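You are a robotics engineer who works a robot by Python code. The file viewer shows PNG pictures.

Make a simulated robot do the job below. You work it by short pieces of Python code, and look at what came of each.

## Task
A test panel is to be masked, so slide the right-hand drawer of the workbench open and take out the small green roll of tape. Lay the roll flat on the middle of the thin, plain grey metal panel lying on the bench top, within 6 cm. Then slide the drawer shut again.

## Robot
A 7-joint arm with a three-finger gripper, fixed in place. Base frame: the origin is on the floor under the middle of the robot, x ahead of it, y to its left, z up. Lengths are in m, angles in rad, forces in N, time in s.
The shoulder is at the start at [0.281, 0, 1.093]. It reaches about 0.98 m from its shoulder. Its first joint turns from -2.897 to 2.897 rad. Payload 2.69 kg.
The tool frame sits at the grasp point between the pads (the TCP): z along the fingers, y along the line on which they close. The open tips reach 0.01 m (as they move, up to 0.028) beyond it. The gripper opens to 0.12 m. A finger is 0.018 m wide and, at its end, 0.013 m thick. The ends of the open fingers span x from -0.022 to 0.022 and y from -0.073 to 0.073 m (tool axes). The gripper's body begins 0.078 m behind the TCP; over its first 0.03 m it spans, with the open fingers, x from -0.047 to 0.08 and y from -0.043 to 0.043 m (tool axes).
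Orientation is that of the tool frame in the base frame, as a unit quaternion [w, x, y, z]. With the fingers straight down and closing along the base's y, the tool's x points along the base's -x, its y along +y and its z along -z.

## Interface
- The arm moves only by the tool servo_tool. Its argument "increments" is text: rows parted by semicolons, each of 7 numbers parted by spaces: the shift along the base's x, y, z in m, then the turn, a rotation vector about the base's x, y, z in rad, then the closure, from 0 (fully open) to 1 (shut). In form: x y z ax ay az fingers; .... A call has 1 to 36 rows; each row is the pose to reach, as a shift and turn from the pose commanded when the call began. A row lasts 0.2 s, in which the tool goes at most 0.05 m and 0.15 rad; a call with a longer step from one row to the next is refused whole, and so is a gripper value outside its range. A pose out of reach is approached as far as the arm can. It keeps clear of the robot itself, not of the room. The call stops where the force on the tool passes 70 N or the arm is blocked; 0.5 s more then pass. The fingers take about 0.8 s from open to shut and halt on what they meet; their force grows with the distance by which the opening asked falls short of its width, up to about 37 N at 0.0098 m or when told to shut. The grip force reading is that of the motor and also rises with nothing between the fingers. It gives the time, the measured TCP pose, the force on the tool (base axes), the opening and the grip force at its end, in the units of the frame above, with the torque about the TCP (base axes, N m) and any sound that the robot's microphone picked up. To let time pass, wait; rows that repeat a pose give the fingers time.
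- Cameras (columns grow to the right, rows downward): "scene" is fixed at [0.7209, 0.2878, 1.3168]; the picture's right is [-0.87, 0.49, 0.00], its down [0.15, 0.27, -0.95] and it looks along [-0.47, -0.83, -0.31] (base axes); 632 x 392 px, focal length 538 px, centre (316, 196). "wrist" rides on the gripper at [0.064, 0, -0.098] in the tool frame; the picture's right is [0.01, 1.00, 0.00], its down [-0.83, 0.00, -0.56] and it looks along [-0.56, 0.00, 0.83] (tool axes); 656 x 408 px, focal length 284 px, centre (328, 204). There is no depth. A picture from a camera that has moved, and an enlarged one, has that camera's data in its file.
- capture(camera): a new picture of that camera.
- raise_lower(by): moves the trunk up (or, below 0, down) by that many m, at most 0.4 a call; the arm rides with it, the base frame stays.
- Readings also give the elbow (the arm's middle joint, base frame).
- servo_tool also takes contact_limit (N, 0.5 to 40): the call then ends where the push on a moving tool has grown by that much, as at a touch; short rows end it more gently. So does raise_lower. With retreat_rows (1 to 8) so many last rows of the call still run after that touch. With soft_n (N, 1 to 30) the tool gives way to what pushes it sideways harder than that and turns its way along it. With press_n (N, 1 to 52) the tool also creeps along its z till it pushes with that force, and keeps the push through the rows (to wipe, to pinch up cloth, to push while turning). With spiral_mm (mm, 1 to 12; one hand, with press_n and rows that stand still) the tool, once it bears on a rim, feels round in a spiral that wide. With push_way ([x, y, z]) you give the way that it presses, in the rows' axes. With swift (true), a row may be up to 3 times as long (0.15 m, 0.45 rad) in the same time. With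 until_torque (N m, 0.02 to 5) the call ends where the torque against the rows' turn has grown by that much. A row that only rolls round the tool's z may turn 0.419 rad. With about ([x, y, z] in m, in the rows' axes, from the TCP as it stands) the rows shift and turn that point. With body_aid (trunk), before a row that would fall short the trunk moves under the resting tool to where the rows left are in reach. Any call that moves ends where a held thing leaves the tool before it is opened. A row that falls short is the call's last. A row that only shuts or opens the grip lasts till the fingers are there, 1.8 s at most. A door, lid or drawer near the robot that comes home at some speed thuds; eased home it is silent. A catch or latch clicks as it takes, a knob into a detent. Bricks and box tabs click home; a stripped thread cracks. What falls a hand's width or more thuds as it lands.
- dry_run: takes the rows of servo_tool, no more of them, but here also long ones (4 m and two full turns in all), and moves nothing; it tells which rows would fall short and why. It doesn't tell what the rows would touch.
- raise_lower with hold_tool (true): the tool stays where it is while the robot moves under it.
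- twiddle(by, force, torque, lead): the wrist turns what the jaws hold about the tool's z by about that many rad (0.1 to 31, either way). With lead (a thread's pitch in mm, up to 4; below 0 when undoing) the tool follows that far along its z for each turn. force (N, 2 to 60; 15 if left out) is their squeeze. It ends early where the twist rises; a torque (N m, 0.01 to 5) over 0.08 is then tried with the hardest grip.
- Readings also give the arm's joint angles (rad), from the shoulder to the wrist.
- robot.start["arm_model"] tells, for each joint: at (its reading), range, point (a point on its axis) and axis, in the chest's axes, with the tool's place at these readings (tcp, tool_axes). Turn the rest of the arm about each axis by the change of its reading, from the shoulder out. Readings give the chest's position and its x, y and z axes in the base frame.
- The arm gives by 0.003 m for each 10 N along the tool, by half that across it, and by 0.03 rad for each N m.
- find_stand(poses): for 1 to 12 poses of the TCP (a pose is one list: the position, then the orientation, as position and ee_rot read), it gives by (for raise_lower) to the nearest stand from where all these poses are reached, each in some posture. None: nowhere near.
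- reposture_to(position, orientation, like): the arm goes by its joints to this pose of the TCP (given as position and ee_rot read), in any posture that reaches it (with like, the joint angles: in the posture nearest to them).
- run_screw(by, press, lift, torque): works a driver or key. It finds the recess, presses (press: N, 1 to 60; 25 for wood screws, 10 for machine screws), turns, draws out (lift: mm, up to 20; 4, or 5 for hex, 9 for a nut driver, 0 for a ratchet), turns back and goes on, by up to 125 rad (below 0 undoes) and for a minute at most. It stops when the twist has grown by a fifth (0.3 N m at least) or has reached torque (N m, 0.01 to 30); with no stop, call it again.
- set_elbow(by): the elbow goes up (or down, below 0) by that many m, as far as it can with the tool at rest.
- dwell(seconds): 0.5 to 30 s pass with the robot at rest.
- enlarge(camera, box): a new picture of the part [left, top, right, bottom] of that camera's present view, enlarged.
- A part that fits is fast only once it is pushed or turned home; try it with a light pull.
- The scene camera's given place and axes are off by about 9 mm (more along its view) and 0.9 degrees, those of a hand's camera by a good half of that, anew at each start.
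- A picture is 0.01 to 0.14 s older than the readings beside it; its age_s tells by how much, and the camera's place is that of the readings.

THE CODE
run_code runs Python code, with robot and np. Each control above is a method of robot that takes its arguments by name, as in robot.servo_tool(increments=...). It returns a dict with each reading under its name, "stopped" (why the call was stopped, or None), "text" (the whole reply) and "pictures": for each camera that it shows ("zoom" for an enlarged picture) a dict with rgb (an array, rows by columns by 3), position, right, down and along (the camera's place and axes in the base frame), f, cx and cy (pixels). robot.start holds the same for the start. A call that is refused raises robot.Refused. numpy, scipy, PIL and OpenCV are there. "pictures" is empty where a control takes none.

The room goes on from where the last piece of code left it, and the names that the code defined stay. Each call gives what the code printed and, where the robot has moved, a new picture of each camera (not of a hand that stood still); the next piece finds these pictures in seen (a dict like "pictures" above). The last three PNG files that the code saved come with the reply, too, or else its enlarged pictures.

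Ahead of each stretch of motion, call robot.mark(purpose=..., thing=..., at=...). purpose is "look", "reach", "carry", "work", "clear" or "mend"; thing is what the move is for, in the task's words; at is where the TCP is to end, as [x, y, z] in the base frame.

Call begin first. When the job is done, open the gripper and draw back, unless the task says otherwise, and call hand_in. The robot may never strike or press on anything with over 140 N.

Request:
begin()

```text
The code runs in /workdir/runs/start0.
t: 0.0
position: [0.3271, -0.4746, 1.0854]
ee_rot: [0.0, -0.001, 1.0, 0.0]
wrist_force: [0.7, -1.4, -0.6]
ft_torque: [-0.02, 0.0, -0.01]
grip_width: 0.1201
gripper_force: 0.1
joint angles: [1.199, 0.314, -0.342, 1.777, 0.119, 1.07, -1.581]
elbow: [0.3227, -0.152, 1.4548]
trunk travel left (down, up): [-0.39, 0.196]
chest position: [0.2817, -0.0004, 1.0917]
chest axes: [[1.0, 0.0002, -0.0006], [-0.0002, 1.0, 0.0006], [0.0006, -0.0006, 1.0]]
at 0 s; pictures: scene, wrist
```

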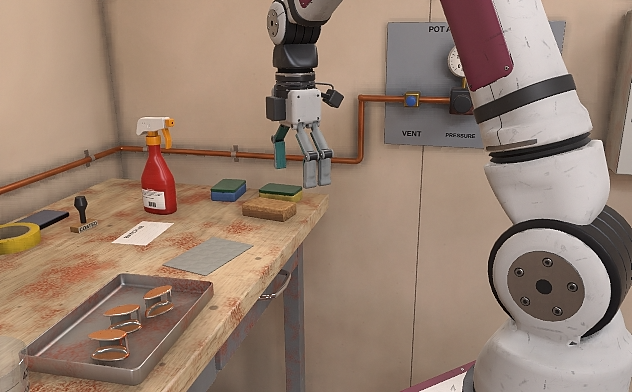

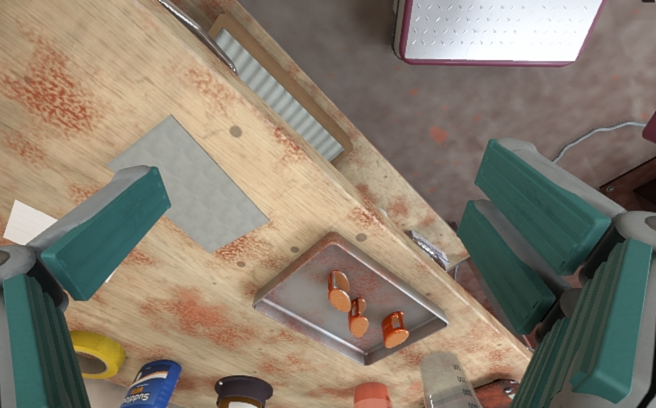

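```python
import numpy as np, cv2, json
from PIL import Image
s=robot.start
print({k:v for k,v in s.items() if k not in('pictures',)})
for k,p in s['pictures'].items():
    print(k,{a:b for a,b in p.items() if a!='rgb'})
P0=s['pictures']
Image.fromarray(P0['scene']['rgb']).resize((1580,980),Image.LANCZOS).save('a.png')
Image.fromarray(P0['wrist']['rgb']).resize((1640,1020),Image.LANCZOS).save('b.png')
```

```text
{'stopped': None, 'text': 't: 0.0\nposition: [0.3271, -0.4746, 1.0854]\nee_rot: [0.0, -0.001, 1.0, 0.0]\nwrist_force: [0.7, -1.4, -0.6]\nft_torque: [-0.02, 0.0, -0.01]\ngrip_width: 0.1201\ngripper_force: 0.1\njoint angles: [1.199, 0.314, -0.342, 1.777, 0.119, 1.07, -1.581]\nelbow: [0.3227, -0.152, 1.4548]\ntrunk travel left (down, up): [-0.39, 0.196]\nchest position: [0.2817, -0.0004, 1.0917]\nchest axes: [[1.0, 0.0002, -0.0006], [-0.0002, 1.0, 0.0006], [0.0006, -0.0006, 1.0]]', 't': 0.0, 'position': [0.3271, -0.4746, 1.0854], 'ee_rot': [0.0, -0.001, 1.0, 0.0], 'wrist_force': [0.7, -1.4, -0.6], 'ft_torque': [-0.02, 0.0, -0.01], 'grip_width': 0.1201, 'gripper_force': 0.1, 'joint angles': [1.199, 0.314, -0.342, 1.777, 0.119, 1.07, -1.581], 'elbow': [0.3227, -0.152, 1.4548], 'trunk travel left (down, up)': [-0.39, 0.196], 'chest position': [0.2817, -0.0004, 1.0917], 'chest axes': [[1.0, 0.0002, -0.0006], [-0.0002, 1.0, 0.0006], [0.0006, -0.0006, 1.0]], 'arm_model': {'at': [1.19817, 0.31416, -0.34191, 1.77727, 0.11833, 1.07024, -1.58179], 'range': [[-2.86234, 2.86234], [-1.46608, 2.05949], [-2.56563, 2.56563], [0.03491, 2.56563], [-2.86234, 2.86234], [-2.00713, 2.00713], [-3.00197, 3.00197]], 'point': [[-0.0006, 0.0006, -0.1564], [-0.0007, 0.0007, 0.0014], [0.0125, -0.0331, 0.1133], [0.0437, -0.1488, 0.3633], [0.047, -0.2649, 0.3435], [0.0449, -0.4724, 0.2302], [0.0449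, -0.4725, 0.1602]], 'axis': [[0.0006, -0.0006, -1.0], [0.9314, 0.364, 0.0004], [0.1119, -0.2872, 0.9513], [0.9936, 0.0459, -0.103], [-0.0092, -0.8775, -0.4794], [0.9999, -0.0108, 0.0006], [0.0006, -0.0006, -1.0]], 'slides': [False, False, False, False, False, False, False], 'tcp': [0.045, -0.4726, -0.0052], 'tool_axes': [[-1.0, -0.0002, -0.0006], [-0.0002, 1.0, -0.0006], [0.0006, -0.0006, -1.0]]}}
scene {'position': array([0.7209, 0.2878, 1.3168]), 'right': array([-0.8716,  0.4902,  0.    ]), 'down': array([ 0.1516,  0.2696, -0.951 ]), 'along': array([-0.4662, -0.8289, -0.3093]), 'f': 538.5, 'cx': 316.0, 'cy': 196.0, 'age_s': 0.096}
wrist {'position': array([ 0.2627, -0.4739,  1.1822]), 'right': array([-4.7e-03,  1.0e+00,  2.0e-04]), 'down': array([0.8314, 0.0038, 0.5557]), 'along': array([ 0.5557,  0.0028, -0.8314]), 'f': 284.2, 'cx': 328.0, 'cy': 204.0, 'age_s': 0.119}
at 0 s; pictures: a.png, b.png
```

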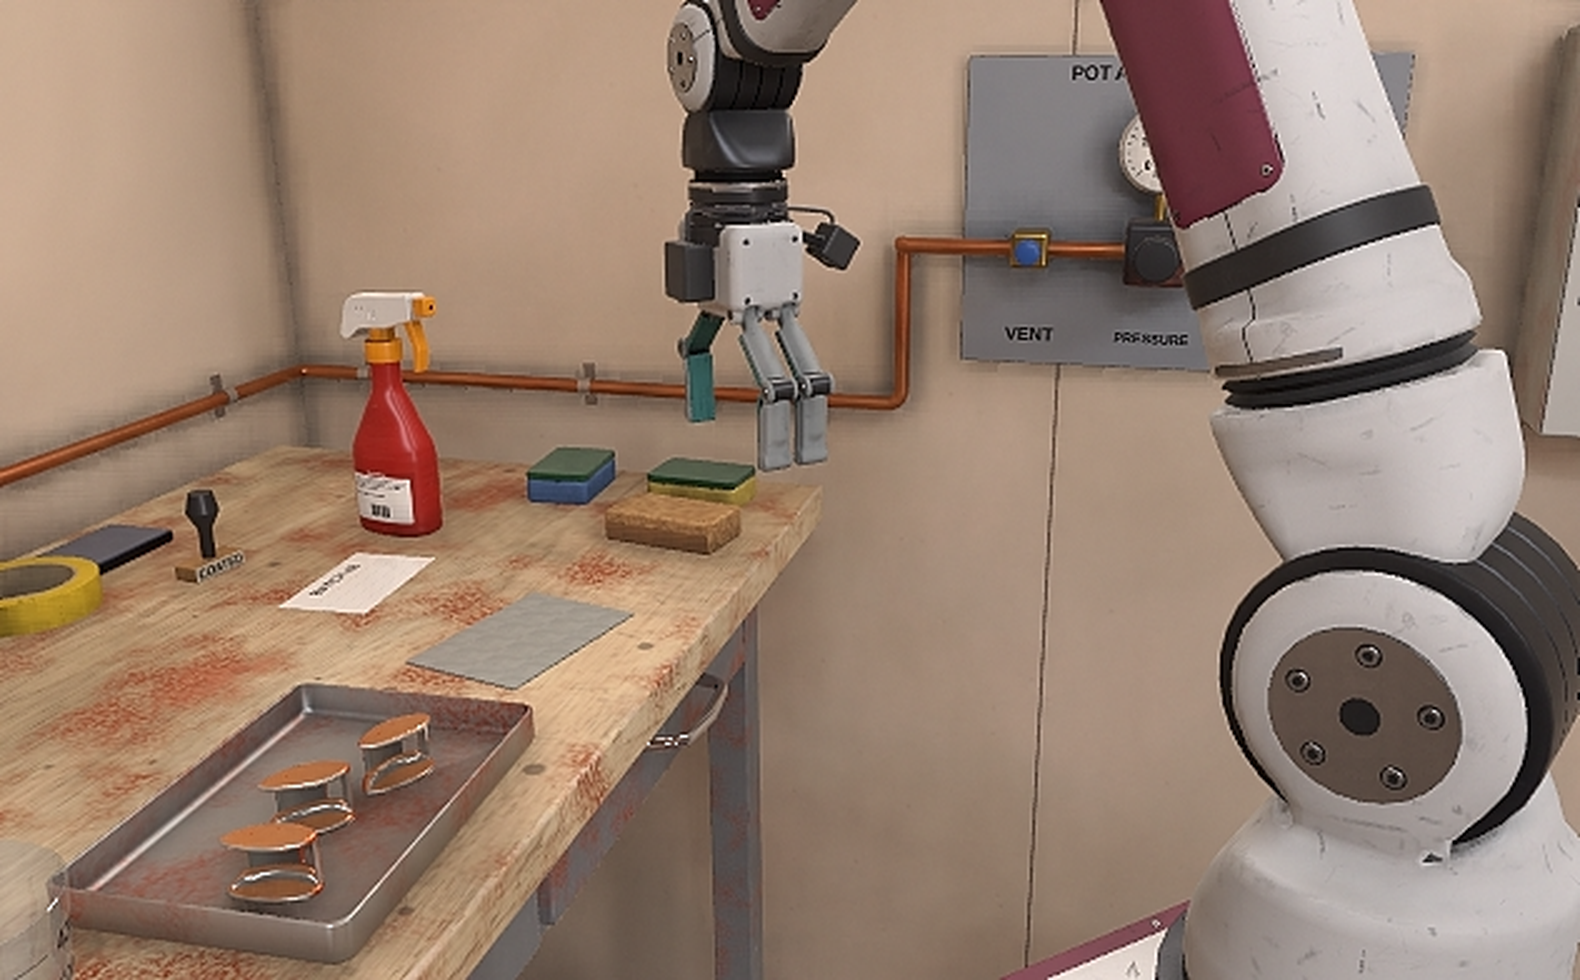

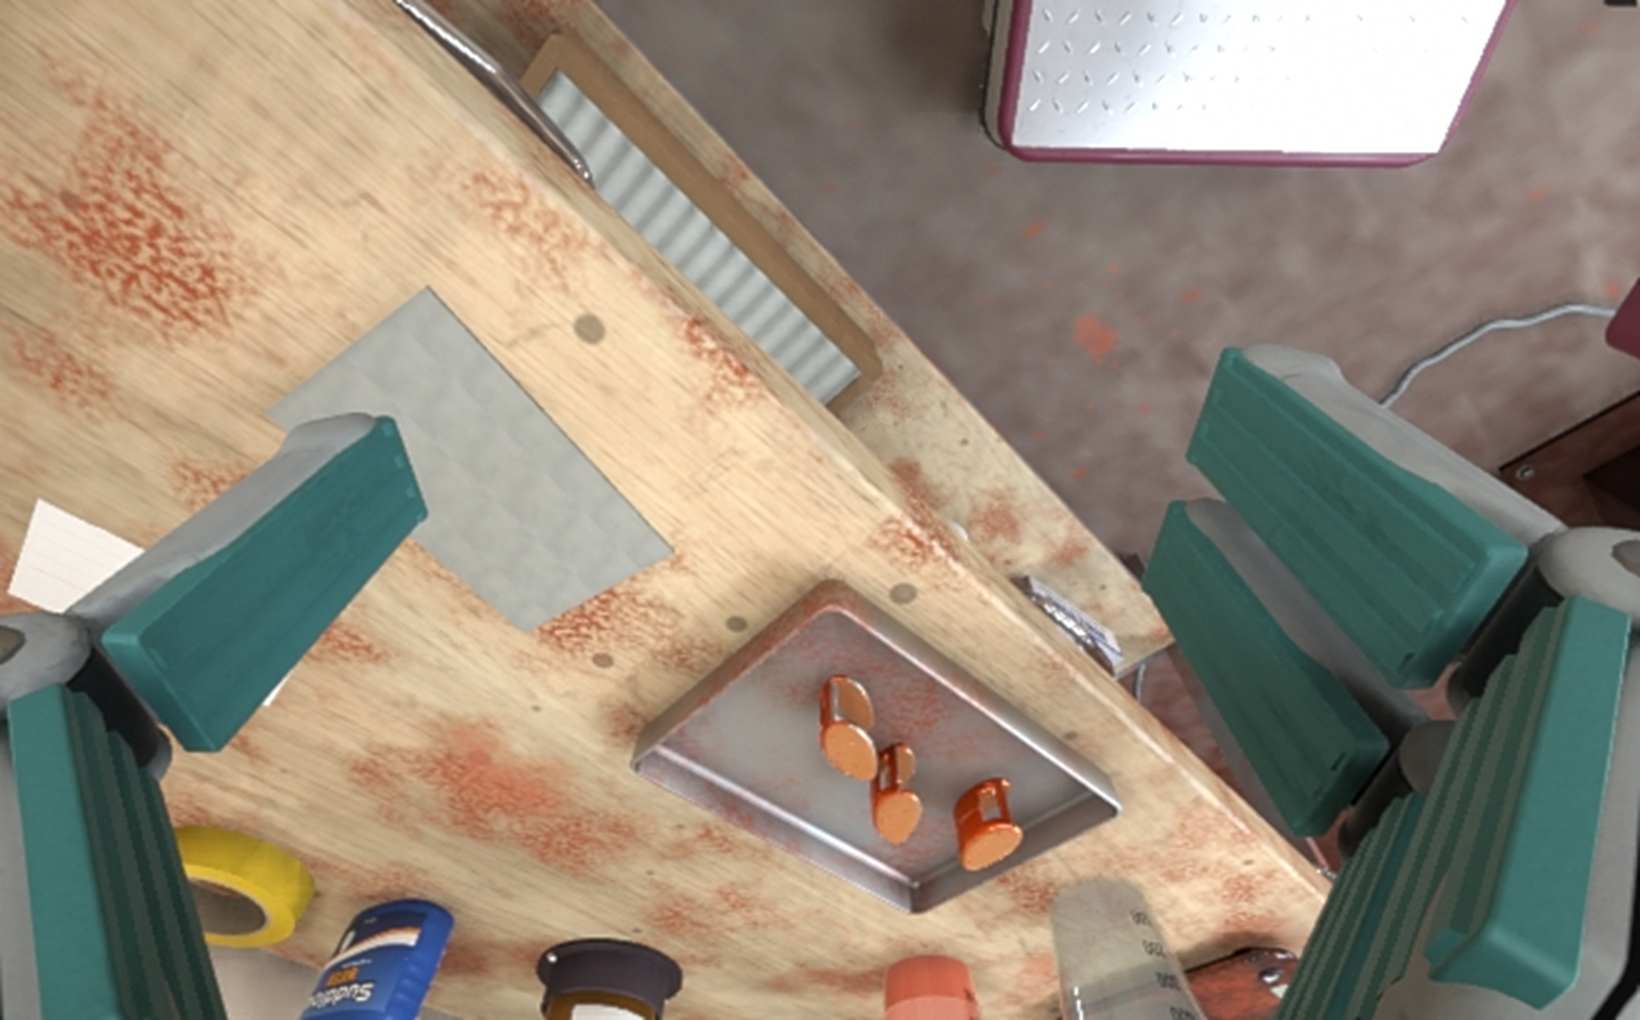

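```python
def ray(p,u,v):
    d=np.array(p['along'])+(u-p['cx'])/p['f']*np.array(p['right'])+(v-p['cy'])/p['f']*np.array(p['down'])
    return np.array(p['position']),d/np.linalg.norm(d)
def tri(*obs):
    A=np.zeros((3,3));b=np.zeros(3);rs=[]
    for p,u,v in obs:
        o,d=ray(p,u,v);M=np.eye(3)-np.outer(d,d);A+=M;b+=M@o;rs.append((o,M))
    x=np.linalg.solve(A,b)
    return x,[float(np.linalg.norm(M@(x-o))) for o,M in rs]
def onz(p,u,v,z):
    o,d=ray(p,u,v);return o+d*(z-o[2])/d[2]
def proj(p,x):
    d=np.array(x)-np.array(p['position']);z=d@p['along']
    return np.array([p['cx']+p['f']*(d@p['right'])/z,p['cy']+p['f']*(d@p['down'])/z])
np.set_printoptions(precision=4,suppress=True)
S0,W0=P0['scene'],P0['wrist']
for n,a,b in [('c1',(633,614),(428,286)),('c2',(514,688),(675,551)),('c3',(407,662),(530,631)),('c4',(529,592),(267,414)),('dot',(646,646),(590,328)),('dot2',(534,769),(903,593))]:
    print(n,tri((S0,a[0]/2.5,a[1]/2.5),(W0,b[0]/2.5,b[1]/2.5)))
z1=robot.enlarge(camera='scene',box=[200,240,330,392])
z2=robot.enlarge(camera='wrist',box=[130,0,290,100])
Z1=z1['pictures']['zoom'];Z2=z2['pictures']['zoom']
for Z in (Z1,Z2): print({a:b for a,b in Z.items() if a!='rgb'},Z['rgb'].shape)
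```

```text
c1 (array([ 0.3472, -0.6312,  0.8936]), [0.00046831510815661096, 0.0004683151081564596])
c2 (array([ 0.4747, -0.5438,  0.8988]), [0.0021590237120440925, 0.0021590237120441727])
c3 (array([ 0.5282, -0.6271,  0.898 ]), [0.0034483123334908385, 0.0034483123334908914])
c4 (array([ 0.4036, -0.7194,  0.8932]), [0.001751517776946873, 0.001751517776946781])
dot (array([ 0.3636, -0.5684,  0.8948]), [0.0007395291368350191, 0.0007395291368349327])
dot2 (array([ 0.5004, -0.4287,  0.8999]), [0.0023302642859261004, 0.0023302642859262084])
{'position': array([0.7209, 0.2878, 1.3168]), 'right': array([-0.8716,  0.4902,  0.    ]), 'down': array([ 0.1516,  0.2696, -0.951 ]), 'along': array([-0.4662, -0.8289, -0.3093]), 'f': 1388.8, 'cx': 447.5, 'cy': -113.5, 'age_s': 0.096} (392, 632, 3)
{'position': array([ 0.2627, -0.4739,  1.1822]), 'right': array([-0.0047,  1.    ,  0.0002]), 'down': array([0.8314, 0.0038, 0.5557]), 'along': array([ 0.5557,  0.0028, -0.8314]), 'f': 1159.4, 'cx': 809.4, 'cy': 832.3, 'age_s': 0.119} (408, 656, 3)
at 0 s; pictures: 002_zoom.png, 003_zoom.png
```

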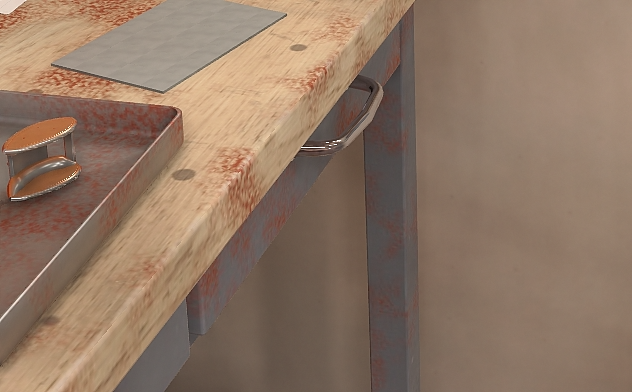

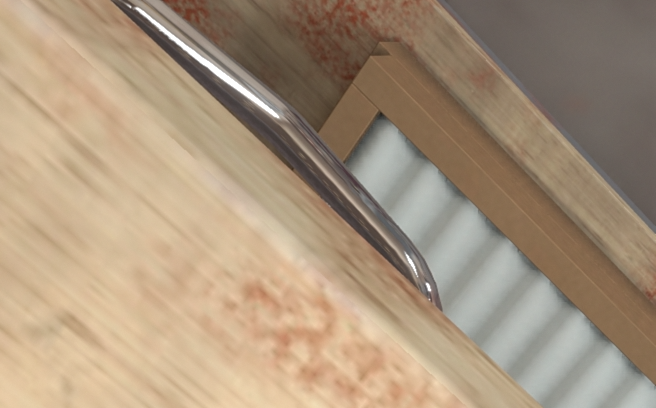

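```python
for a in [(335,0),(620,270),(900,515),(1250,840)]:
    print('w',onz(W0,a[0]/2.5,a[1]/2.5,0.896))
for a in [(822,487),(700,635),(590,755),(400,960),(275,447),(0,555)]:
    print('s',onz(S0,a[0]/2.5,a[1]/2.5,0.896))
z1=robot.enlarge(camera='scene',box=[235,255,320,308])
z2=robot.enlarge(camera='wrist',box=[350,180,560,390])
z3=robot.enlarge(camera='scene',box=[140,290,304,392])
Z3=z1['pictures']['zoom'];Z4=z2['pictures']['zoom'];Z5=z3['pictures']['zoom']
```

```text
w [ 0.2539 -0.6327  0.896 ]
w [ 0.3403 -0.5525  0.896 ]
w [ 0.4567 -0.434   0.896 ]
w [ 0.7316 -0.1694  0.896 ]
s [ 0.0534 -0.8326  0.896 ]
s [ 0.3207 -0.5632  0.896 ]
s [ 0.4608 -0.4315  0.896 ]
s [ 0.6154 -0.2875  0.896 ]
s [ 0.5133 -1.2586  0.896 ]
s [ 0.7832 -1.0195  0.896 ]
at 0 s; pictures: 004_zoom.png, 005_zoom.png, 006_zoom.png
```

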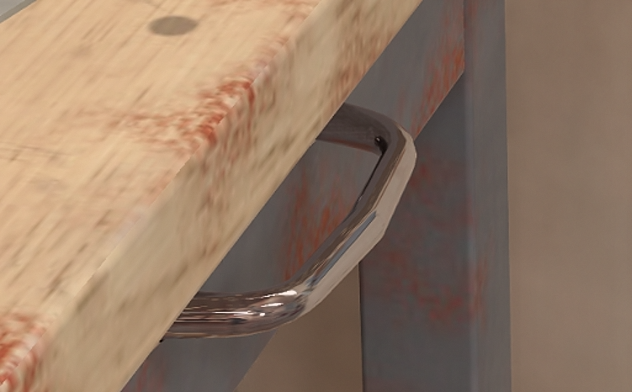

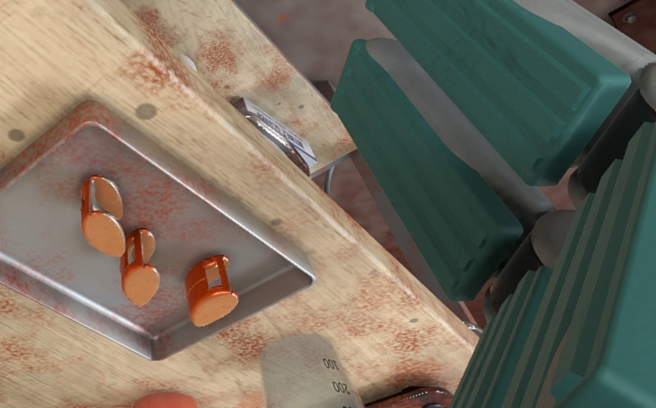

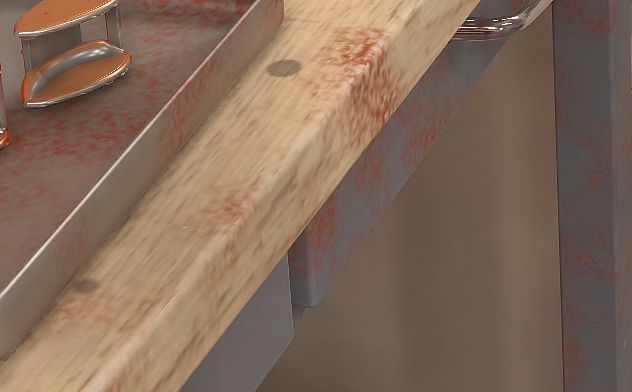

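```python
e=np.array([np.cos(np.radians(44.1)),np.sin(np.radians(44.1)),0]);n=np.array([-e[1],e[0],0]);up=np.array([0,0,1.])
O=np.array([0.3403,-0.5525,0.0])
def B(x): 
    d=np.array(x)-O;return np.array([d@e,d@n,d[2]])
def Wd(a,b,z): return O+a*e+b*n+z*up
for nm,a,b in [('mid',(370,217),(280,117)),('near',(287,306),(417,273))]:
    x,r=tri((Z3,*a),(Z2,*b));print(nm,x,r,B(x))
hz=x[2]
for a in [(397,140),(370,217),(287,306),(190,315),(335,120)]: print(B(onz(Z3,*a,hz)))
for a in [(135,0),(280,117),(417,273)]: print(B(onz(Z2,*a,hz)))
for a in [(240,103),(275,130),(305,165),(470,325),(188,63)]: print('other',B(onz(Z4,*a,hz)))
def onn(p,u,v,b):
    o,d=ray(p,u,v);t=(b-(o-O)@n)/(d@n);return o+t*d
for b in (0,-0.01,-0.02,-0.03):
    print(b,[B(onn(Z1,*a,b)) for a in [(202,335),(400,63),(190,360),(413,10)]])
print('underside',B(onn(Z1,250,215,0)),B(onn(Z1,400,15,0)))
print('panel',[B(x) for x in ([ 0.3472, -0.6312,  0.8936],[ 0.4747, -0.5438,  0.8988],[ 0.5282, -0.6271,  0.898 ],[ 0.4036, -0.7194,  0.8932])])
print('shoulder',B([0.281,0,1.093]),'tcp',B(s['position']), 'right end',B([0.0534,-0.8326,0.896]))
for z in (0.2,0.3,0.4):print([onz(W0,*a,z) for a in [(400,62),(572,64)]])
```

```text
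mid [ 0.2793 -0.6265  0.7925] [0.0020068627748953786, 0.0020068627748954103] [-0.0954 -0.0107  0.7925]
near [ 0.32   -0.5954  0.7899] [0.0018037538773930436, 0.0018037538773928979] [-0.0445 -0.0167  0.7899]
[-0.1489 -0.0235  0.7899]
[-0.1004 -0.0146  0.7899]
[-0.0449 -0.0187  0.7899]
[-0.0328 -0.0421  0.7899]
[-0.1562 -0.0457  0.7899]
[-0.1389 -0.0142  0.7899]
[-0.0963 -0.0094  0.7899]
[-0.0448 -0.0148  0.7899]
other [ 0.3339 -0.0092  0.7899]
other [ 0.3845 -0.0043  0.7899]
other [ 0.4453 -0.0085  0.7899]
other [ 0.8468 -0.0086  0.7899]
other [ 0.265  -0.0159  0.7899]
0 [array([ 0.2287, -0.    ,  0.81  ]), array([-0.1426,  0.    ,  0.8187]), array([ 0.2451, -0.    ,  0.8043]), array([-0.1786, -0.    ,  0.8518])]
-0.01 [array([ 0.2101, -0.01  ,  0.795 ]), array([-0.1721, -0.01  ,  0.804 ]), array([ 0.227 , -0.01  ,  0.7891]), array([-0.2093, -0.01  ,  0.8381])]
-0.02 [array([ 0.1915, -0.02  ,  0.7801]), array([-0.2017, -0.02  ,  0.7893]), array([ 0.2089, -0.02  ,  0.774 ]), array([-0.2399, -0.02  ,  0.8244])]
-0.03 [array([ 0.1729, -0.03  ,  0.7651]), array([-0.2312, -0.03  ,  0.7746]), array([ 0.1908, -0.03  ,  0.7589]), array([-0.2705, -0.03  ,  0.8106])]
underside [0.156  0.     0.8486] [-0.144  -0.      0.8615]
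panel [array([-0.0498, -0.0613,  0.8936]), array([ 0.1026, -0.0873,  0.8988]), array([ 0.083 , -0.1843,  0.898 ]), array([-0.0707, -0.1639,  0.8932])]
shoulder [0.3419 0.438  1.093 ] tcp [0.0447 0.0651 1.0854] right end [-0.401  -0.0015  0.896 ]
[array([ 0.3859, -0.2487,  0.2   ]), array([0.389 , 0.2901, 0.2   ])]
[array([ 0.3734, -0.2717,  0.3   ]), array([0.3762, 0.2123, 0.3   ])]
[array([ 0.3608, -0.2946,  0.4   ]), array([0.3633, 0.1345, 0.4   ])]
at 0 s; pictures: none, as the robot has not moved
```

```python
from scipy.spatial.transform import Rotation as Rot, Slerp
from scipy.interpolate import CubicSpline, PchipInterpolator
def q2R(q): return Rot.from_quat([q[1],q[2],q[3],q[0]])
def R2q(R):
    q=R.as_quat();return [float(q[3]),float(q[0]),float(q[1]),float(q[2])]
def Rxz(x,z):
    z=np.array(z,float);z/=np.linalg.norm(z);x=np.array(x,float);x=x-z*(x@z);x/=np.linalg.norm(x)
    return Rot.from_matrix(np.c_[x,np.cross(z,x),z])
cur=dict(p=np.array(s['position']),R=q2R(s['ee_rot']),g=0.0)
def rows(path,c=None):
    c=c or cur
    return '; '.join(' '.join('%.5f'%v for v in [*(p-c['p']),*((R*c['R'].inv()).as_rotvec()),g]) for p,R,g in path)
def Rh(th,yaw=0):
    th=np.radians(th);return Rot.from_rotvec(up*np.radians(yaw))*Rxz(-e,-n*np.cos(th)-up*np.sin(th))
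for th in (0,15,25):
    R=Rh(th);zt=R.as_matrix()[:,2];H=Wd(-0.097,-0.012,0.79)
    path=[(Wd(-0.03,0.13,0.95),Slerp([0,1],Rot.concatenate([cur['R'],R]))(0.6),0.3),(H-0.1*zt,R,.6),(H,R,.6)]+[(H+n*d,R,.6) for d in (.1,.15,.2,.25,.3,.35)]
    r=robot.dry_run(increments=rows(path));print(th,r)
    print(robot.find_stand(poses=[list(p)+R2q(R) for p,R,g in path[1:]])['text'])
```

```text
0 {'stopped': None, 'text': 'every row is in reach', 'every row is in reach': '', 'pictures': {}}
by: 0.0
15 {'stopped': None, 'text': 'would fall short: row 2 (row 2: joint 1, 7 at its end (1 is at the shoulder); short by 0.155 m and 0.611 rad; another posture of the arm reaches the last pose; with body_aid the robot looks for a place from which the rows are in reach)', 'would fall short': 'row 2 (row 2: joint 1, 7 at its end (1 is at the shoulder); short by 0.155 m and 0.611 rad; another posture of the arm reaches the last pose; with body_aid the robot looks for a place from which the rows are in reach)', 'pictures': {}}
by: 0.0
25 {'stopped': None, 'text': 'every row is in reach', 'every row is in reach': '', 'pictures': {}}
by: 0.0
at 0 s; pictures: scene, wrist
```

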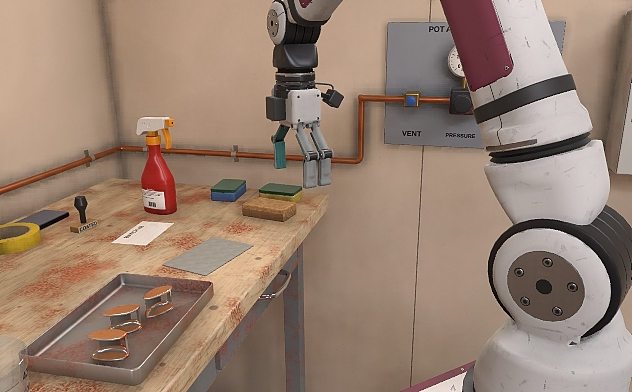

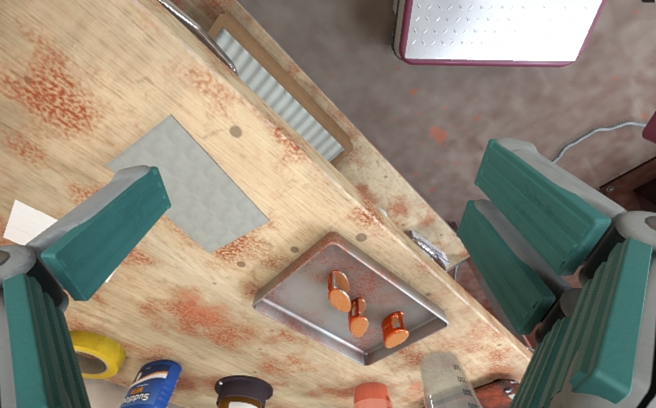

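```python
AM=s['arm_model'];q0=np.array(AM['at']);rng=np.array(AM['range']);PT=np.array(AM['point']);AX=np.array(AM['axis']);AX/=np.linalg.norm(AX,axis=1)[:,None]
chest=np.array(s['chest position'])
def fk(q):
    R=np.eye(3);t=np.zeros(3);pts=[];axs=[]
    for i in range(7):
        pts.append(R@PT[i]+t+chest);axs.append(R@AX[i])
        Ri=Rot.from_rotvec(AX[i]*(q[i]-q0[i])).as_matrix()
        t=t+R@(PT[i]-Ri@PT[i]);R=R@Ri
    return R@np.array(AM['tcp'])+t+chest,Rot.from_matrix(R@np.array(AM['tool_axes']).T),np.array(pts),np.array(axs)
def ik(q,p,R,it=30):
    q=q.copy()
    for _ in range(it):
        x,Rc,pts,axs=fk(q)
        J=np.r_[np.cross(axs,x-pts).T,axs.T]
        er=np.r_[p-x,(R*Rc.inv()).as_rotvec()]
        if np.linalg.norm(er)<1e-4:break
        q+=J.T@np.linalg.solve(J@J.T+1e-4*np.eye(6),er)
        q=np.clip(q,rng[:,0],rng[:,1])
    return q,np.linalg.norm(er)
def smooth(way,c=None,vmax=0.04,wmax=0.12,nmin=3,ramp=0.3):
    # way: list of (p,R,g); flowing path through them with eased ends
    c=c or cur
    W=[(c['p'],c['R'],c['g'])]+list(way)
    d=[max(np.linalg.norm(W[i+1][0]-W[i][0])/vmax,(W[i+1][1]*W[i][1].inv()).magnitude()/wmax,0.05) for i in range(len(W)-1)]
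    T=np.r_[0,np.cumsum(d)]
    fp=PchipInterpolator(T,np.array([w[0] for w in W]))
    fr=PchipInterpolator(T,np.array([(w[1]*c['R'].inv()).as_rotvec() for w in W]))
    N=max(nmin,int(np.ceil(T[-1])))
    while True:
        u=(np.arange(N)+.5)/N
        v=np.minimum(1,np.minimum(u,1-u)/min(ramp,3.0/N));ss=np.cumsum(v)/v.sum()*T[-1]
        path=[(fp(t),Rot.from_rotvec(fr(t))*c['R'],float(np.interp(t,T,[w[2] for w in W]))) for t in ss]
        A=[W[0]]+path
        if all(np.linalg.norm(A[i+1][0]-A[i][0])<=vmax*1.15 and (A[i+1][1]*A[i][1].inv()).magnitude()<=wmax*1.15 for i in range(N)): return path
        N+=1
def sim(path,q,every=4):
    for i,(p,R,g) in enumerate(path):
        q,er=ik(q,p,R)
        if i%every==0 or i==len(path)-1:
            pts=fk(q)[2];print(i,q.round(2),round(er,3),'tcp',B(p).round(3),'elb',pts[3].round(2),'wr',pts[5].round(2))
    return q
H=Wd(-0.097,-0.012,0.79)
for th,flip in ((0,0),(20,0),(20,1)):
    R=Rh(th)
    if flip:R=R*Rot.from_rotvec([0,0,np.pi])
    zt=R.as_matrix()[:,2]
    path=smooth([(Wd(-0.04,0.11,0.93),Slerp([0,1],Rot.concatenate([cur['R'],R]))(0.6),0.3),(H-0.1*zt,R,.6)])
    print(th,flip,len(path))
    ext=[(H-0.05*zt,R,.6),(H,R,.6)]+[(H+n*d,R,.6) for d in (.05,.1,.15,.2,.25,.3,.35)]
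    sim(path+ext,q0,3)
    print(robot.dry_run(increments=rows((path+ext)[:36]))['text'])
```

```text
0 0 16
0 [ 1.21  0.31 -0.34  1.79  0.13  1.04 -1.6 ] 0.0 tcp [0.043 0.067 1.083] elb [ 0.32 -0.15  1.46] wr [ 0.32 -0.47  1.32]
3 [ 1.39  0.24 -0.27  2.06  0.37  0.62 -2.04] 0.0 tcp [0.016 0.088 1.042] elb [ 0.29 -0.13  1.47] wr [ 0.26 -0.41  1.27]
6 [ 2.63  0.53  0.95  2.28  0.91  0.06 -3.  ] 0.038 tcp [-0.018  0.105  0.981] elb [ 0.11 -0.13  1.42] wr [ 0.18 -0.36  1.17]
9 [ 2.86  1.23  1.15  2.28  0.05 -0.2  -2.91] 0.096 tcp [-0.046  0.11   0.913] elb [-0.07 -0.14  1.21] wr [ 0.14 -0.35  1.03]
12 [ 2.86  1.91  1.19  2.03 -0.56  0.16 -3.  ] 0.331 tcp [-0.08   0.099  0.834] elb [-0.06 -0.13  0.95] wr [ 0.17 -0.39  0.88]
15 [ 2.86  2.06  1.4   1.76 -0.74  0.5  -3.  ] 0.318 tcp [-0.097  0.088  0.79 ] elb [-0.04 -0.13  0.9 ] wr [ 0.11 -0.45  0.86]
18 [ 2.86  2.06  1.47  1.69 -0.76  0.44 -3.  ] 0.196 tcp [-0.097  0.038  0.79 ] elb [-0.04 -0.13  0.91] wr [ 0.07 -0.46  0.88]
21 [ 2.86  2.02  1.08  2.03 -0.6   0.7  -3.  ] 0.94 tcp [-0.097  0.188  0.79 ] elb [-0.04 -0.13  0.91] wr [ 0.21 -0.36  0.82]
24 [ 2.86  1.59  1.11  1.85 -0.3   0.74 -3.  ] 1.416 tcp [-0.097  0.338  0.79 ] elb [-0.09 -0.14  1.07] wr [ 0.06 -0.42  0.92]
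every row is in reach
20 0 14
0 [ 1.21  0.31 -0.34  1.79  0.13  1.04 -1.61] 0.0 tcp [0.042 0.067 1.082] elb [ 0.32 -0.15  1.46] wr [ 0.32 -0.47  1.32]
3 [ 1.42  0.27 -0.25  2.05  0.38  0.61 -2.1 ] 0.0 tcp [0.01  0.092 1.027] elb [ 0.29 -0.14  1.46] wr [ 0.25 -0.42  1.25]
6 [ 2.5   0.55  0.79  2.23  0.79  0.11 -3.  ] 0.0 tcp [-0.029  0.109  0.956] elb [ 0.11 -0.16  1.41] wr [ 0.17 -0.38  1.15]
9 [ 2.85  1.19  1.06  2.17  0.09 -0.08 -3.  ] 0.0 tcp [-0.062  0.104  0.885] elb [-0.07 -0.14  1.22] wr [ 0.1  -0.37  1.02]
12 [ 2.86  1.67  1.16  1.92 -0.43  0.14 -3.  ] 0.093 tcp [-0.095  0.084  0.828] elb [-0.08 -0.14  1.04] wr [ 0.1  -0.41  0.91]
15 [ 2.71  1.79  1.19  1.72 -0.46  0.09 -3.  ] 0.0 tcp [-0.097 -0.012  0.79 ] elb [-0.05 -0.19  0.99] wr [ 0.13 -0.47  0.87]
18 [ 2.86  1.79  1.13  1.94 -0.58  0.28 -3.  ] 0.298 tcp [-0.097  0.138  0.79 ] elb [-0.07 -0.14  0.99] wr [ 0.12 -0.4   0.87]
21 [ 2.86  1.64  1.02  2.14 -0.57  0.58 -3.  ] 0.822 tcp [-0.097  0.288  0.79 ] elb [-0.08 -0.14  1.04] wr [ 0.15 -0.35  0.89]
22 [ 2.86  1.57  0.99  2.16 -0.56  0.67 -3.  ] 0.929 tcp [-0.097  0.338  0.79 ] elb [-0.09 -0.14  1.07] wr [ 0.14 -0.34  0.9 ]
every row is in reach
20 1 22
0 [ 1.21  0.32 -0.34  1.77  0.14  1.07 -1.58] 0.0 tcp [0.043 0.066 1.083] elb [ 0.33 -0.15  1.45] wr [ 0.32 -0.48  1.32]
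3 [ 1.35  0.39 -0.35  1.79  0.36  1.08 -1.6 ] 0.0 tcp [0.024 0.083 1.052] elb [ 0.31 -0.18  1.44] wr [ 0.26 -0.49  1.28]
6 [ 1.52  0.5  -0.34  1.81  0.64  1.12 -1.61] 0.0 tcp [0.    0.098 1.011] elb [ 0.28 -0.22  1.42] wr [ 0.17 -0.49  1.22]
9 [ 1.68  0.62 -0.32  1.83  0.9   1.16 -1.6 ] 0.0 tcp [-0.022  0.107  0.97 ] elb [ 0.24 -0.26  1.39] wr [ 0.11 -0.48  1.16]
12 [ 1.81  0.75 -0.27  1.86  1.15  1.2  -1.56] 0.0 tcp [-0.041  0.11   0.929] elb [ 0.2  -0.28  1.35] wr [ 0.06 -0.46  1.08]
15 [ 1.92  0.89 -0.21  1.89  1.41  1.23 -1.5 ] 0.0 tcp [-0.061  0.105  0.887] elb [ 0.16 -0.3   1.31] wr [ 0.04 -0.43  1.01]
18 [ 1.99  1.02 -0.12  1.89  1.69  1.23 -1.43] 0.0 tcp [-0.085  0.091  0.845] elb [ 0.13 -0.32  1.27] wr [ 0.05 -0.41  0.94]
21 [ 2.02  1.09 -0.07  1.89  1.84  1.23 -1.39] 0.0 tcp [-0.097  0.082  0.824] elb [ 0.12 -0.33  1.24] wr [ 0.06 -0.4   0.9 ]
24 [ 1.96  1.18 -0.03  1.79  1.91  1.19 -1.39] 0.0 tcp [-0.097  0.038  0.79 ] elb [ 0.14 -0.35  1.21] wr [ 0.09 -0.43  0.87]
27 [ 2.16  1.17 -0.17  1.9   1.7   1.37 -1.48] 0.0 tcp [-0.097  0.188  0.79 ] elb [ 0.07 -0.31  1.21] wr [-0.01 -0.33  0.87]
30 [ 2.37  1.21 -0.32  1.85  1.46  1.53 -1.51] 0.0 tcp [-0.097  0.338  0.79 ] elb [ 0.   -0.26  1.2 ] wr [-0.12 -0.22  0.87]
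every row is in reach
at 0 s; pictures: scene, wrist
```

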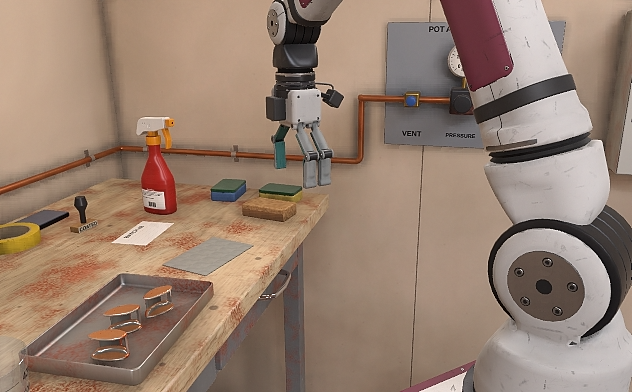

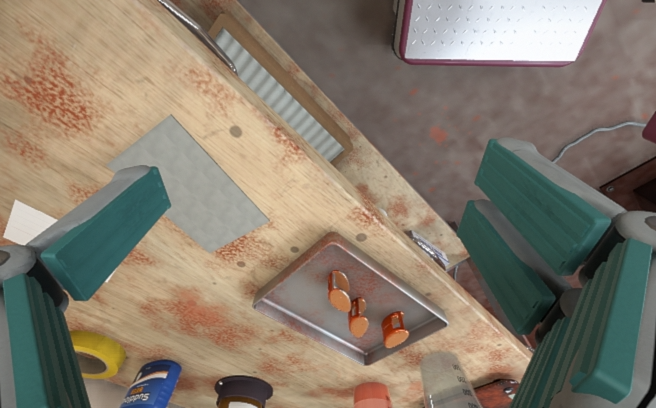

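```python
def Rh2(th): return Rh(th)*Rot.from_rotvec([0,0,np.pi])
RH=Rh2(15);zt=RH.as_matrix()[:,2]
def go(path,**kw):
    r=robot.servo_tool(increments=rows(path),**kw)
    if r['stopped'] or kw.get('soft_n') or kw.get('press_n'):
        cur.update(p=np.array(r['position']),R=q2R(r['ee_rot']),g=path[-1][2])
    else: cur.update(p=path[-1][0],R=path[-1][1],g=path[-1][2])
    print(r['text']);print('B',B(r['position']),'err',np.array(r['position'])-path[-1][0],(q2R(r['ee_rot'])*path[-1][1].inv()).as_rotvec())
    return r
pre=H-0.085*zt
path=smooth([(Wd(-0.04,0.11,0.93),Slerp([0,1],Rot.concatenate([cur['R'],RH]))(0.6),0.3),(pre,RH,.55)])
d=robot.dry_run(increments=rows(path));print(len(path),d['text'])
if 'every row' in d['text']:
    robot.mark(purpose='reach',thing='handle of the right-hand drawer',at=[float(v) for v in H])
    r=go(path)
```

```text
22 every row is in reach
t: 5.5
position: [0.2222, -0.5697, 0.8127]
ee_rot: [0.565, 0.736, 0.296, 0.228]
wrist_force: [0.2, 0.3, -0.3]
ft_torque: [0.02, 0.0, 0.01]
grip_width: 0.0537
gripper_force: 0.1
joint angles: [2.044, 1.159, -0.024, 1.852, 1.857, 1.293, -1.433]
elbow: [0.1052, -0.3325, 1.2153]
joints allow a turn about the tool's z of: [4.363, -1.92]
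trunk travel left (down, up): [-0.39, 0.196]
chest position: [0.2814, -0.0008, 1.0918]
chest axes: [[1.0, 0.0, -0.0003], [0.0, 1.0, 0.0009], [0.0003, -0.0009, 1.0]]
B [-0.0968  0.0698  0.8127] err [ 0.0003 -0.      0.0007] [ 0.0002 -0.0014 -0.0041]
at 6 s; pictures: scene, wrist
```

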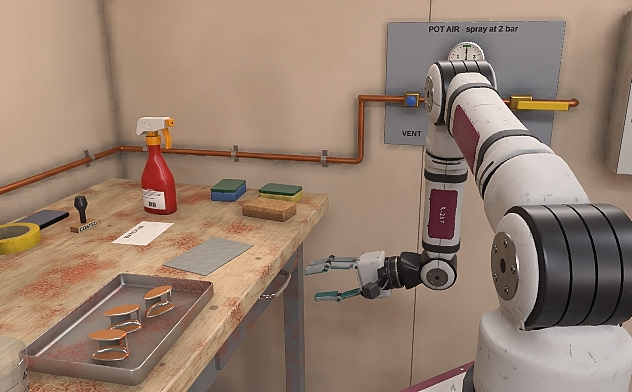

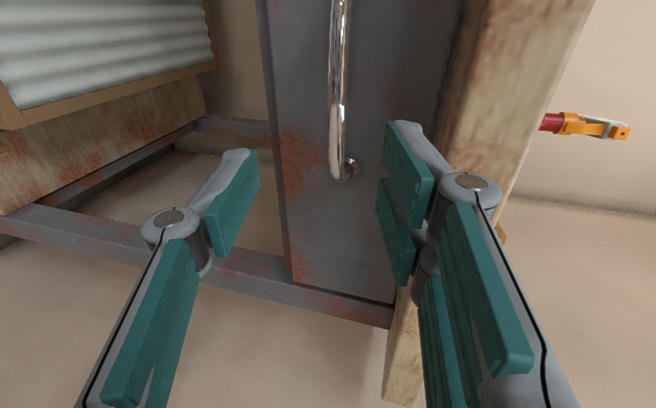

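```python
W1=seen['wrist'];S1=seen['scene']
print(proj(W1,H),proj(W1,Wd(-0.149,-0.018,0.79)),proj(W1,Wd(-0.045,-0.018,0.79)),proj(S1,cur['p']))
Z6=robot.enlarge(camera='wrist',box=[170,0,500,205])['pictures']['zoom']
Z7=robot.enlarge(camera='scene',box=[250,230,400,323])['pictures']['zoom']
print(proj(Z7,r['position']))
```

```text
[326.3247 130.1591] [328.436  192.0637] [328.9122  39.7134] [323.17   280.8439]
[307.6595 213.1014]
at 6 s; pictures: 021_zoom.png, 022_zoom.png
```

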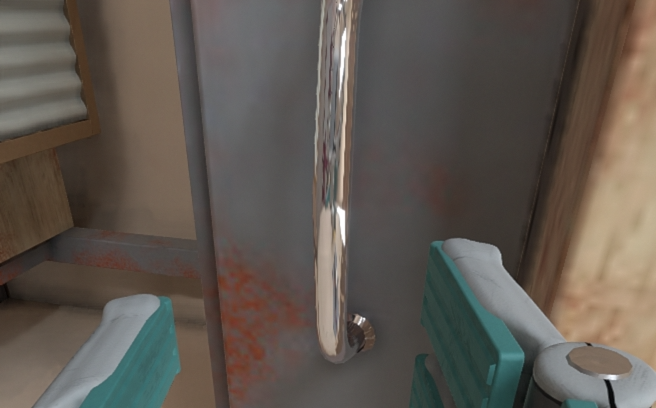

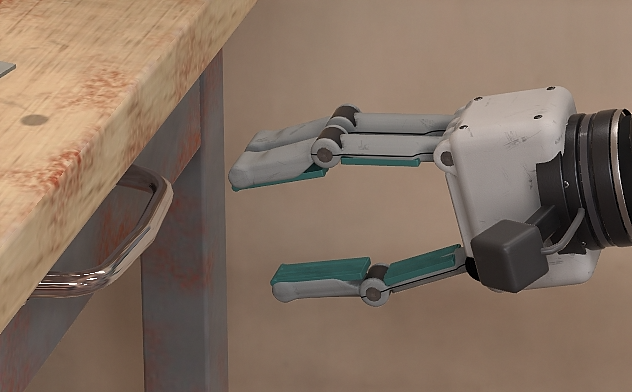

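```python
for obs in [((Z3,370,217),(Z6,333,205)),((Z2,280,117),(Z6,333,205)),((Z3,370,217),(Z2,280,117),(Z6,333,205)),((Z3,397,140),(Z6,333,345))]:
    x,rr=tri(*obs);print(B(x),rr)
Rm=q2R(r['ee_rot']);pm=np.array(r['position'])
# finger tip corners (camera side): single finger, near twin finger
for obs in [((Z7,272,283),(Z6,166,298)),((Z7,233,187),(Z6,433,243))]:
    x,rr=tri(*obs);print('tip',Rm.inv().apply(x-pm),rr)
for b in (-0.04,-0.05,-0.06):
    print(b,'rosette',B(onn(Z6,355,333,b)),'front corners',B(onn(W1,293,282,b)),B(onn(W1,394,303,b)),B(onn(W1,267,0,b)),'scene corner',B(onn(Z1,202,335,b)))
print('top edge',B(onn(W1,595,0,0)),B(onn(W1,492,0,0)),B(onn(W1,412,403,0)),B(onn(W1,383,398,0)))
```

```text
[-0.0783 -0.0066  0.8001] [0.0017250129880334118, 0.0017250129880334259]
[-0.086  -0.0079  0.7992] [0.00799223204201992, 0.007992232042019935]
[-0.086  -0.0087  0.7984] [0.0007504154684638086, 0.008288942853130692, 0.007728545144931294]
[-0.1319 -0.0176  0.7978] [0.0008693195691914127, 0.0008693195691913135]
tip [ 0.0112 -0.032   0.0232] [0.0023394568393640992, 0.0023394568393642796]
tip [0.0245 0.0274 0.0239] [0.0008496136509708442, 0.0008496136509710791]
-0.04 rosette [-0.1368 -0.04    0.8011] front corners [-0.293  -0.04    0.7417] [-0.2913 -0.04    0.8576] [-0.0253 -0.04    0.743 ] scene corner [ 0.1543 -0.04    0.7501]
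-0.05 rosette [-0.1419 -0.05    0.7993] front corners [-0.3056 -0.05    0.737 ] [-0.3038 -0.05    0.8585] [-0.025  -0.05    0.7384] scene corner [ 0.1358 -0.05    0.7352]
-0.06 rosette [-0.147  -0.06    0.7974] front corners [-0.3183 -0.06    0.7323] [-0.3164 -0.06    0.8594] [-0.0247 -0.06    0.7337] scene corner [ 0.1172 -0.06    0.7202]
top edge [-0.0275 -0.      0.9072] [-0.0272 -0.      0.8685] [-0.4102 -0.      0.8966] [-0.4185  0.      0.8639]
at 6 s; pictures: none, as the robot has not moved
```

```python
H=Wd(-0.086,-0.005,0.7995)
robot.mark(purpose='reach',thing='handle of the right-hand drawer',at=[float(v) for v in H])
path=smooth([(H-0.04*zt,RH,.66),(H,RH,.68)],vmax=0.022)
r=go(path+[(H,RH,1.0)])
```

```text
t: 7.4
position: [0.2813, -0.615, 0.8003]
ee_rot: [0.564, 0.735, 0.298, 0.228]
wrist_force: [1.3, -0.4, 2.7]
ft_torque: [-0.15, 0.04, -0.01]
grip_width: 0.0109
gripper_force: 36.5
joint angles: [1.937, 1.201, 0.038, 1.768, 1.97, 1.206, -1.422]
elbow: [0.1464, -0.3542, 1.1998]
joints allow a turn about the tool's z of: [4.538, -2.269]
trunk travel left (down, up): [-0.39, 0.196]
chest position: [0.2814, -0.0008, 1.0918]
chest axes: [[1.0, 0.0, -0.0004], [0.0, 1.0, 0.0009], [0.0004, -0.0009, 1.0]]
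B [-0.0859 -0.0038  0.8003] err [-0.0007  0.0009  0.0008] [-0.0004  0.001  -0.0001]
at 7 s; pictures: scene, wrist
```

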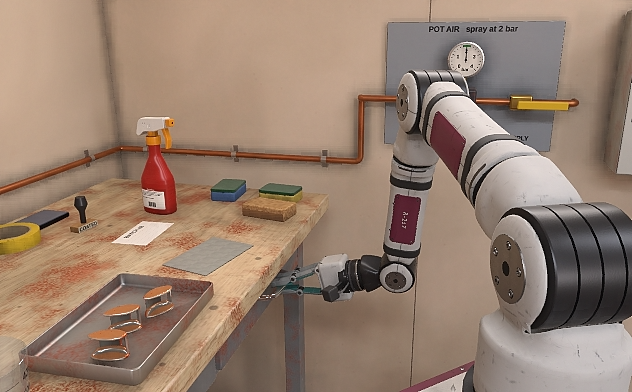

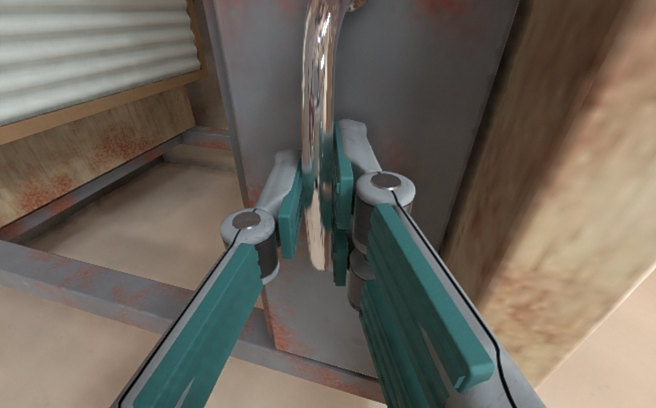

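```python
tgt=H+n*0.23
robot.mark(purpose='work',thing='right-hand drawer',at=[float(v) for v in tgt])
path=smooth([(tgt,RH,1.0)],vmax=0.015)
print(len(path))
r=go(path,soft_n=8)
```

```text
17
t: 11.3
position: [0.1188, -0.4524, 0.8012]
ee_rot: [0.565, 0.735, 0.298, 0.228]
wrist_force: [-4.3, -8.5, 0.1]
ft_torque: [-0.19, 0.13, -0.16]
grip_width: 0.0109
gripper_force: 36.7
joint angles: [2.238, 1.192, -0.195, 1.923, 1.63, 1.491, -1.531]
elbow: [0.0397, -0.2944, 1.2064]
joints allow a turn about the tool's z of: [4.538, -1.396]
trunk travel left (down, up): [-0.39, 0.196]
chest position: [0.2809, -0.002, 1.0921]
chest axes: [[1.0, 0.0, -0.0001], [0.0, 1.0, 0.001], [0.0001, -0.001, 1.0]]
B [-0.0894  0.226   0.8012] err [-0.0032 -0.0016  0.0017] [-0.0019  0.0004 -0.0005]
at 11 s; pictures: scene, wrist
```

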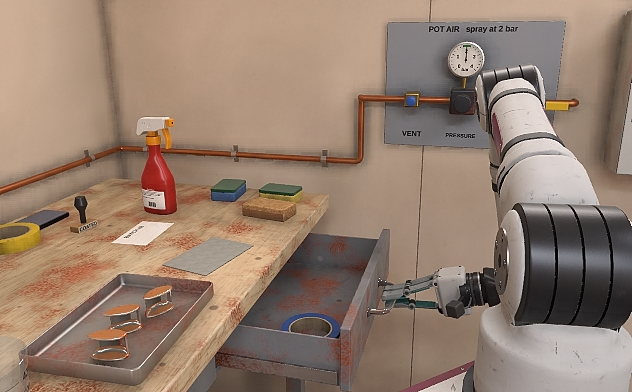

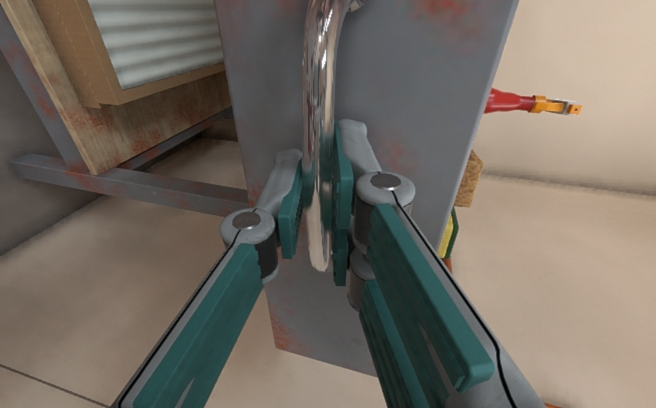

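```python
S2=seen['scene']
Z8=robot.enlarge(camera='scene',box=[180,225,440,392])['pictures']['zoom']
print(B(onz(S2,310,325,0.765)),B(onz(S2,282,325,0.765)),B(onz(S2,340,328,0.765)))
f=np.array(r['wrist_force']);print(f@e,f@n)
```

```text
[-0.0022  0.0711  0.765 ] [0.013  0.0199 0.765 ] [-0.0083  0.1285  0.765 ]
-9.003201851416383 -3.111648505640153
at 11 s; pictures: 027_zoom.png
```

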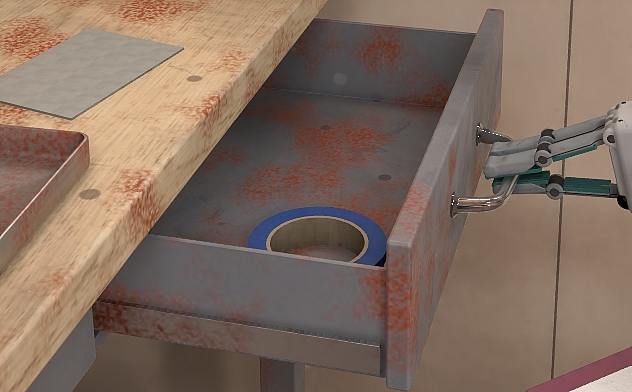

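```python
n2=np.array([-np.sin(np.radians(45.1)),np.cos(np.radians(45.1)),0])
tgt=cur['p']+n2*0.11-e*0.001;tgt[2]=0.8005
robot.mark(purpose='work',thing='right-hand drawer',at=[float(v) for v in tgt])
path=smooth([(tgt,RH,1.0)],vmax=0.01)
d=robot.dry_run(increments=rows(path));print(len(path),d['text'])
r=go(path,contact_limit=12)
S3=r['pictures'].get('scene')
Z9=robot.enlarge(camera='scene',box=[200,225,470,392])['pictures']['zoom']
```

```text
13 every row is in reach
t: 16.3
position: [0.0423, -0.3745, 0.801]
ee_rot: [0.566, 0.734, 0.299, 0.227]
wrist_force: [-2.1, -9.3, 3.0]
ft_torque: [-0.22, 0.06, -0.21]
grip_width: 0.0109
gripper_force: 36.8
joint angles: [2.393, 1.225, -0.309, 1.859, 1.45, 1.609, -1.538]
elbow: [-0.0071, -0.2528, 1.1907]
joints allow a turn about the tool's z of: [4.538, -1.396]
trunk travel left (down, up): [-0.39, 0.196]
chest position: [0.2809, -0.0018, 1.0921]
chest axes: [[1.0, 0.0, -0.0001], [0.0, 1.0, 0.0008], [0.0001, -0.0008, 1.0]]
B [-0.0901  0.3352  0.801 ] err [0.0021 0.001  0.0005] [-0.0055  0.0019 -0.    ]
at 16 s; pictures: scene, wrist, 030_zoom.png
```

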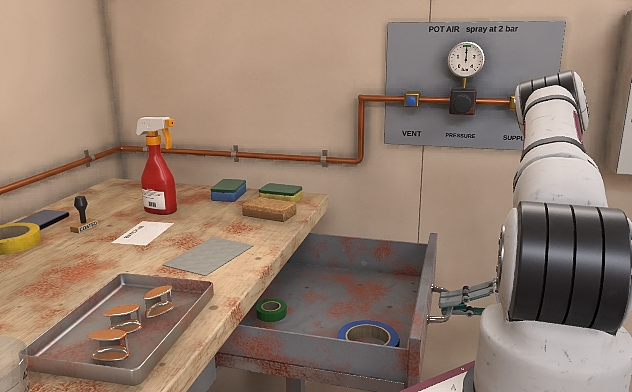

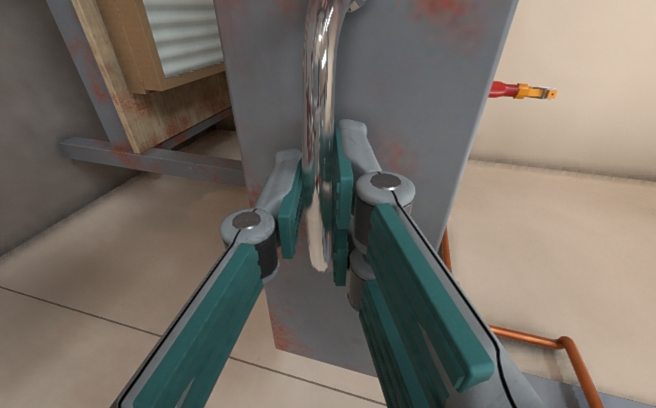

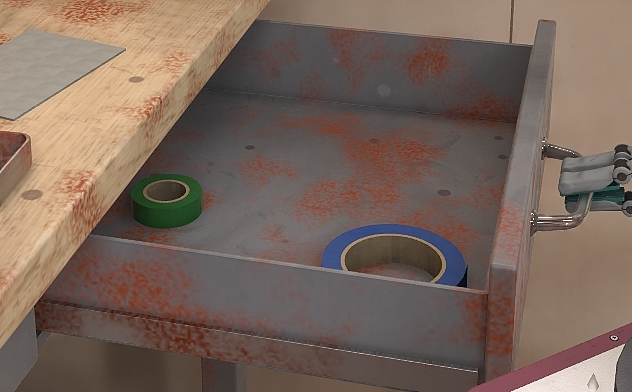

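```python
for z in (0.755,0.765,0.775):
    print(z,'top',B(onz(Z9,166,190,z)),B(onz(Z9,131,190,z)),B(onz(Z9,202,192,z)),'bottom front',B(onz(Z9,165,228,z-0.02)),'top front',B(onz(Z9,165,207,z)))
def ona(p,u,v,a):
    o,d=ray(p,u,v);t=(a-(o-O)@e)/(d@e);return o+t*d
print('front slab top', [B(onz(Z9,*a,0.857)) for a in [(540,20),(556,21),(490,265),(517,267)]])
for a in (-0.28,-0.29): print('far floor',B(ona(Z9,400,106,a)),'far top',B(ona(Z9,400,33,a)))
for a in (0.11,0.12): print('near top',B(ona(Z9,300,265,a)),B(ona(Z9,300,368,a)))
path=smooth([(cur['p']+n*0.06,RH,1.0)],vmax=0.01)
print(robot.dry_run(increments=rows(path))['text'])
Z10=robot.enlarge(camera='scene',box=[225,280,330,345])['pictures']['zoom']
Z11=robot.enlarge(camera='scene',box=[360,300,510,392])['pictures']['zoom']
```

```text
0.755 top [-0.0659 -0.0334  0.755 ] [-0.0571 -0.0632  0.755 ] [-0.0717 -0.0017  0.755 ] bottom front [-0.0372 -0.0238  0.735 ] top front [-0.0384 -0.0237  0.755 ]
0.765 top [-0.0495 -0.0268  0.765 ] [-0.0408 -0.056   0.765 ] [-0.0552  0.0044  0.765 ] bottom front [-0.0218 -0.0176  0.745 ] top front [-0.0224 -0.0173  0.765 ]
0.775 top [-0.033  -0.0202  0.775 ] [-0.0245 -0.0489  0.775 ] [-0.0386  0.0104  0.775 ] bottom front [-0.0064 -0.0114  0.755 ] top front [-0.0064 -0.0108  0.775 ]
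front slab top [array([-0.3097,  0.2643,  0.857 ]), array([-0.3115,  0.2794,  0.857 ]), array([0.1326, 0.2716, 0.857 ]), array([0.13  , 0.2888, 0.857 ])]
far floor [-0.28    0.135   0.7608] far top [-0.28    0.1324  0.8396]
far floor [-0.29    0.1332  0.7559] far top [-0.29    0.1306  0.8354]
near top [0.11   0.1374 0.8184] [0.11   0.138  0.7324]
near top [0.12   0.14   0.8251] [0.12   0.1407 0.7402]
every row is in reach
at 16 s; pictures: scene, wrist, 033_zoom.png, 034_zoom.png
```

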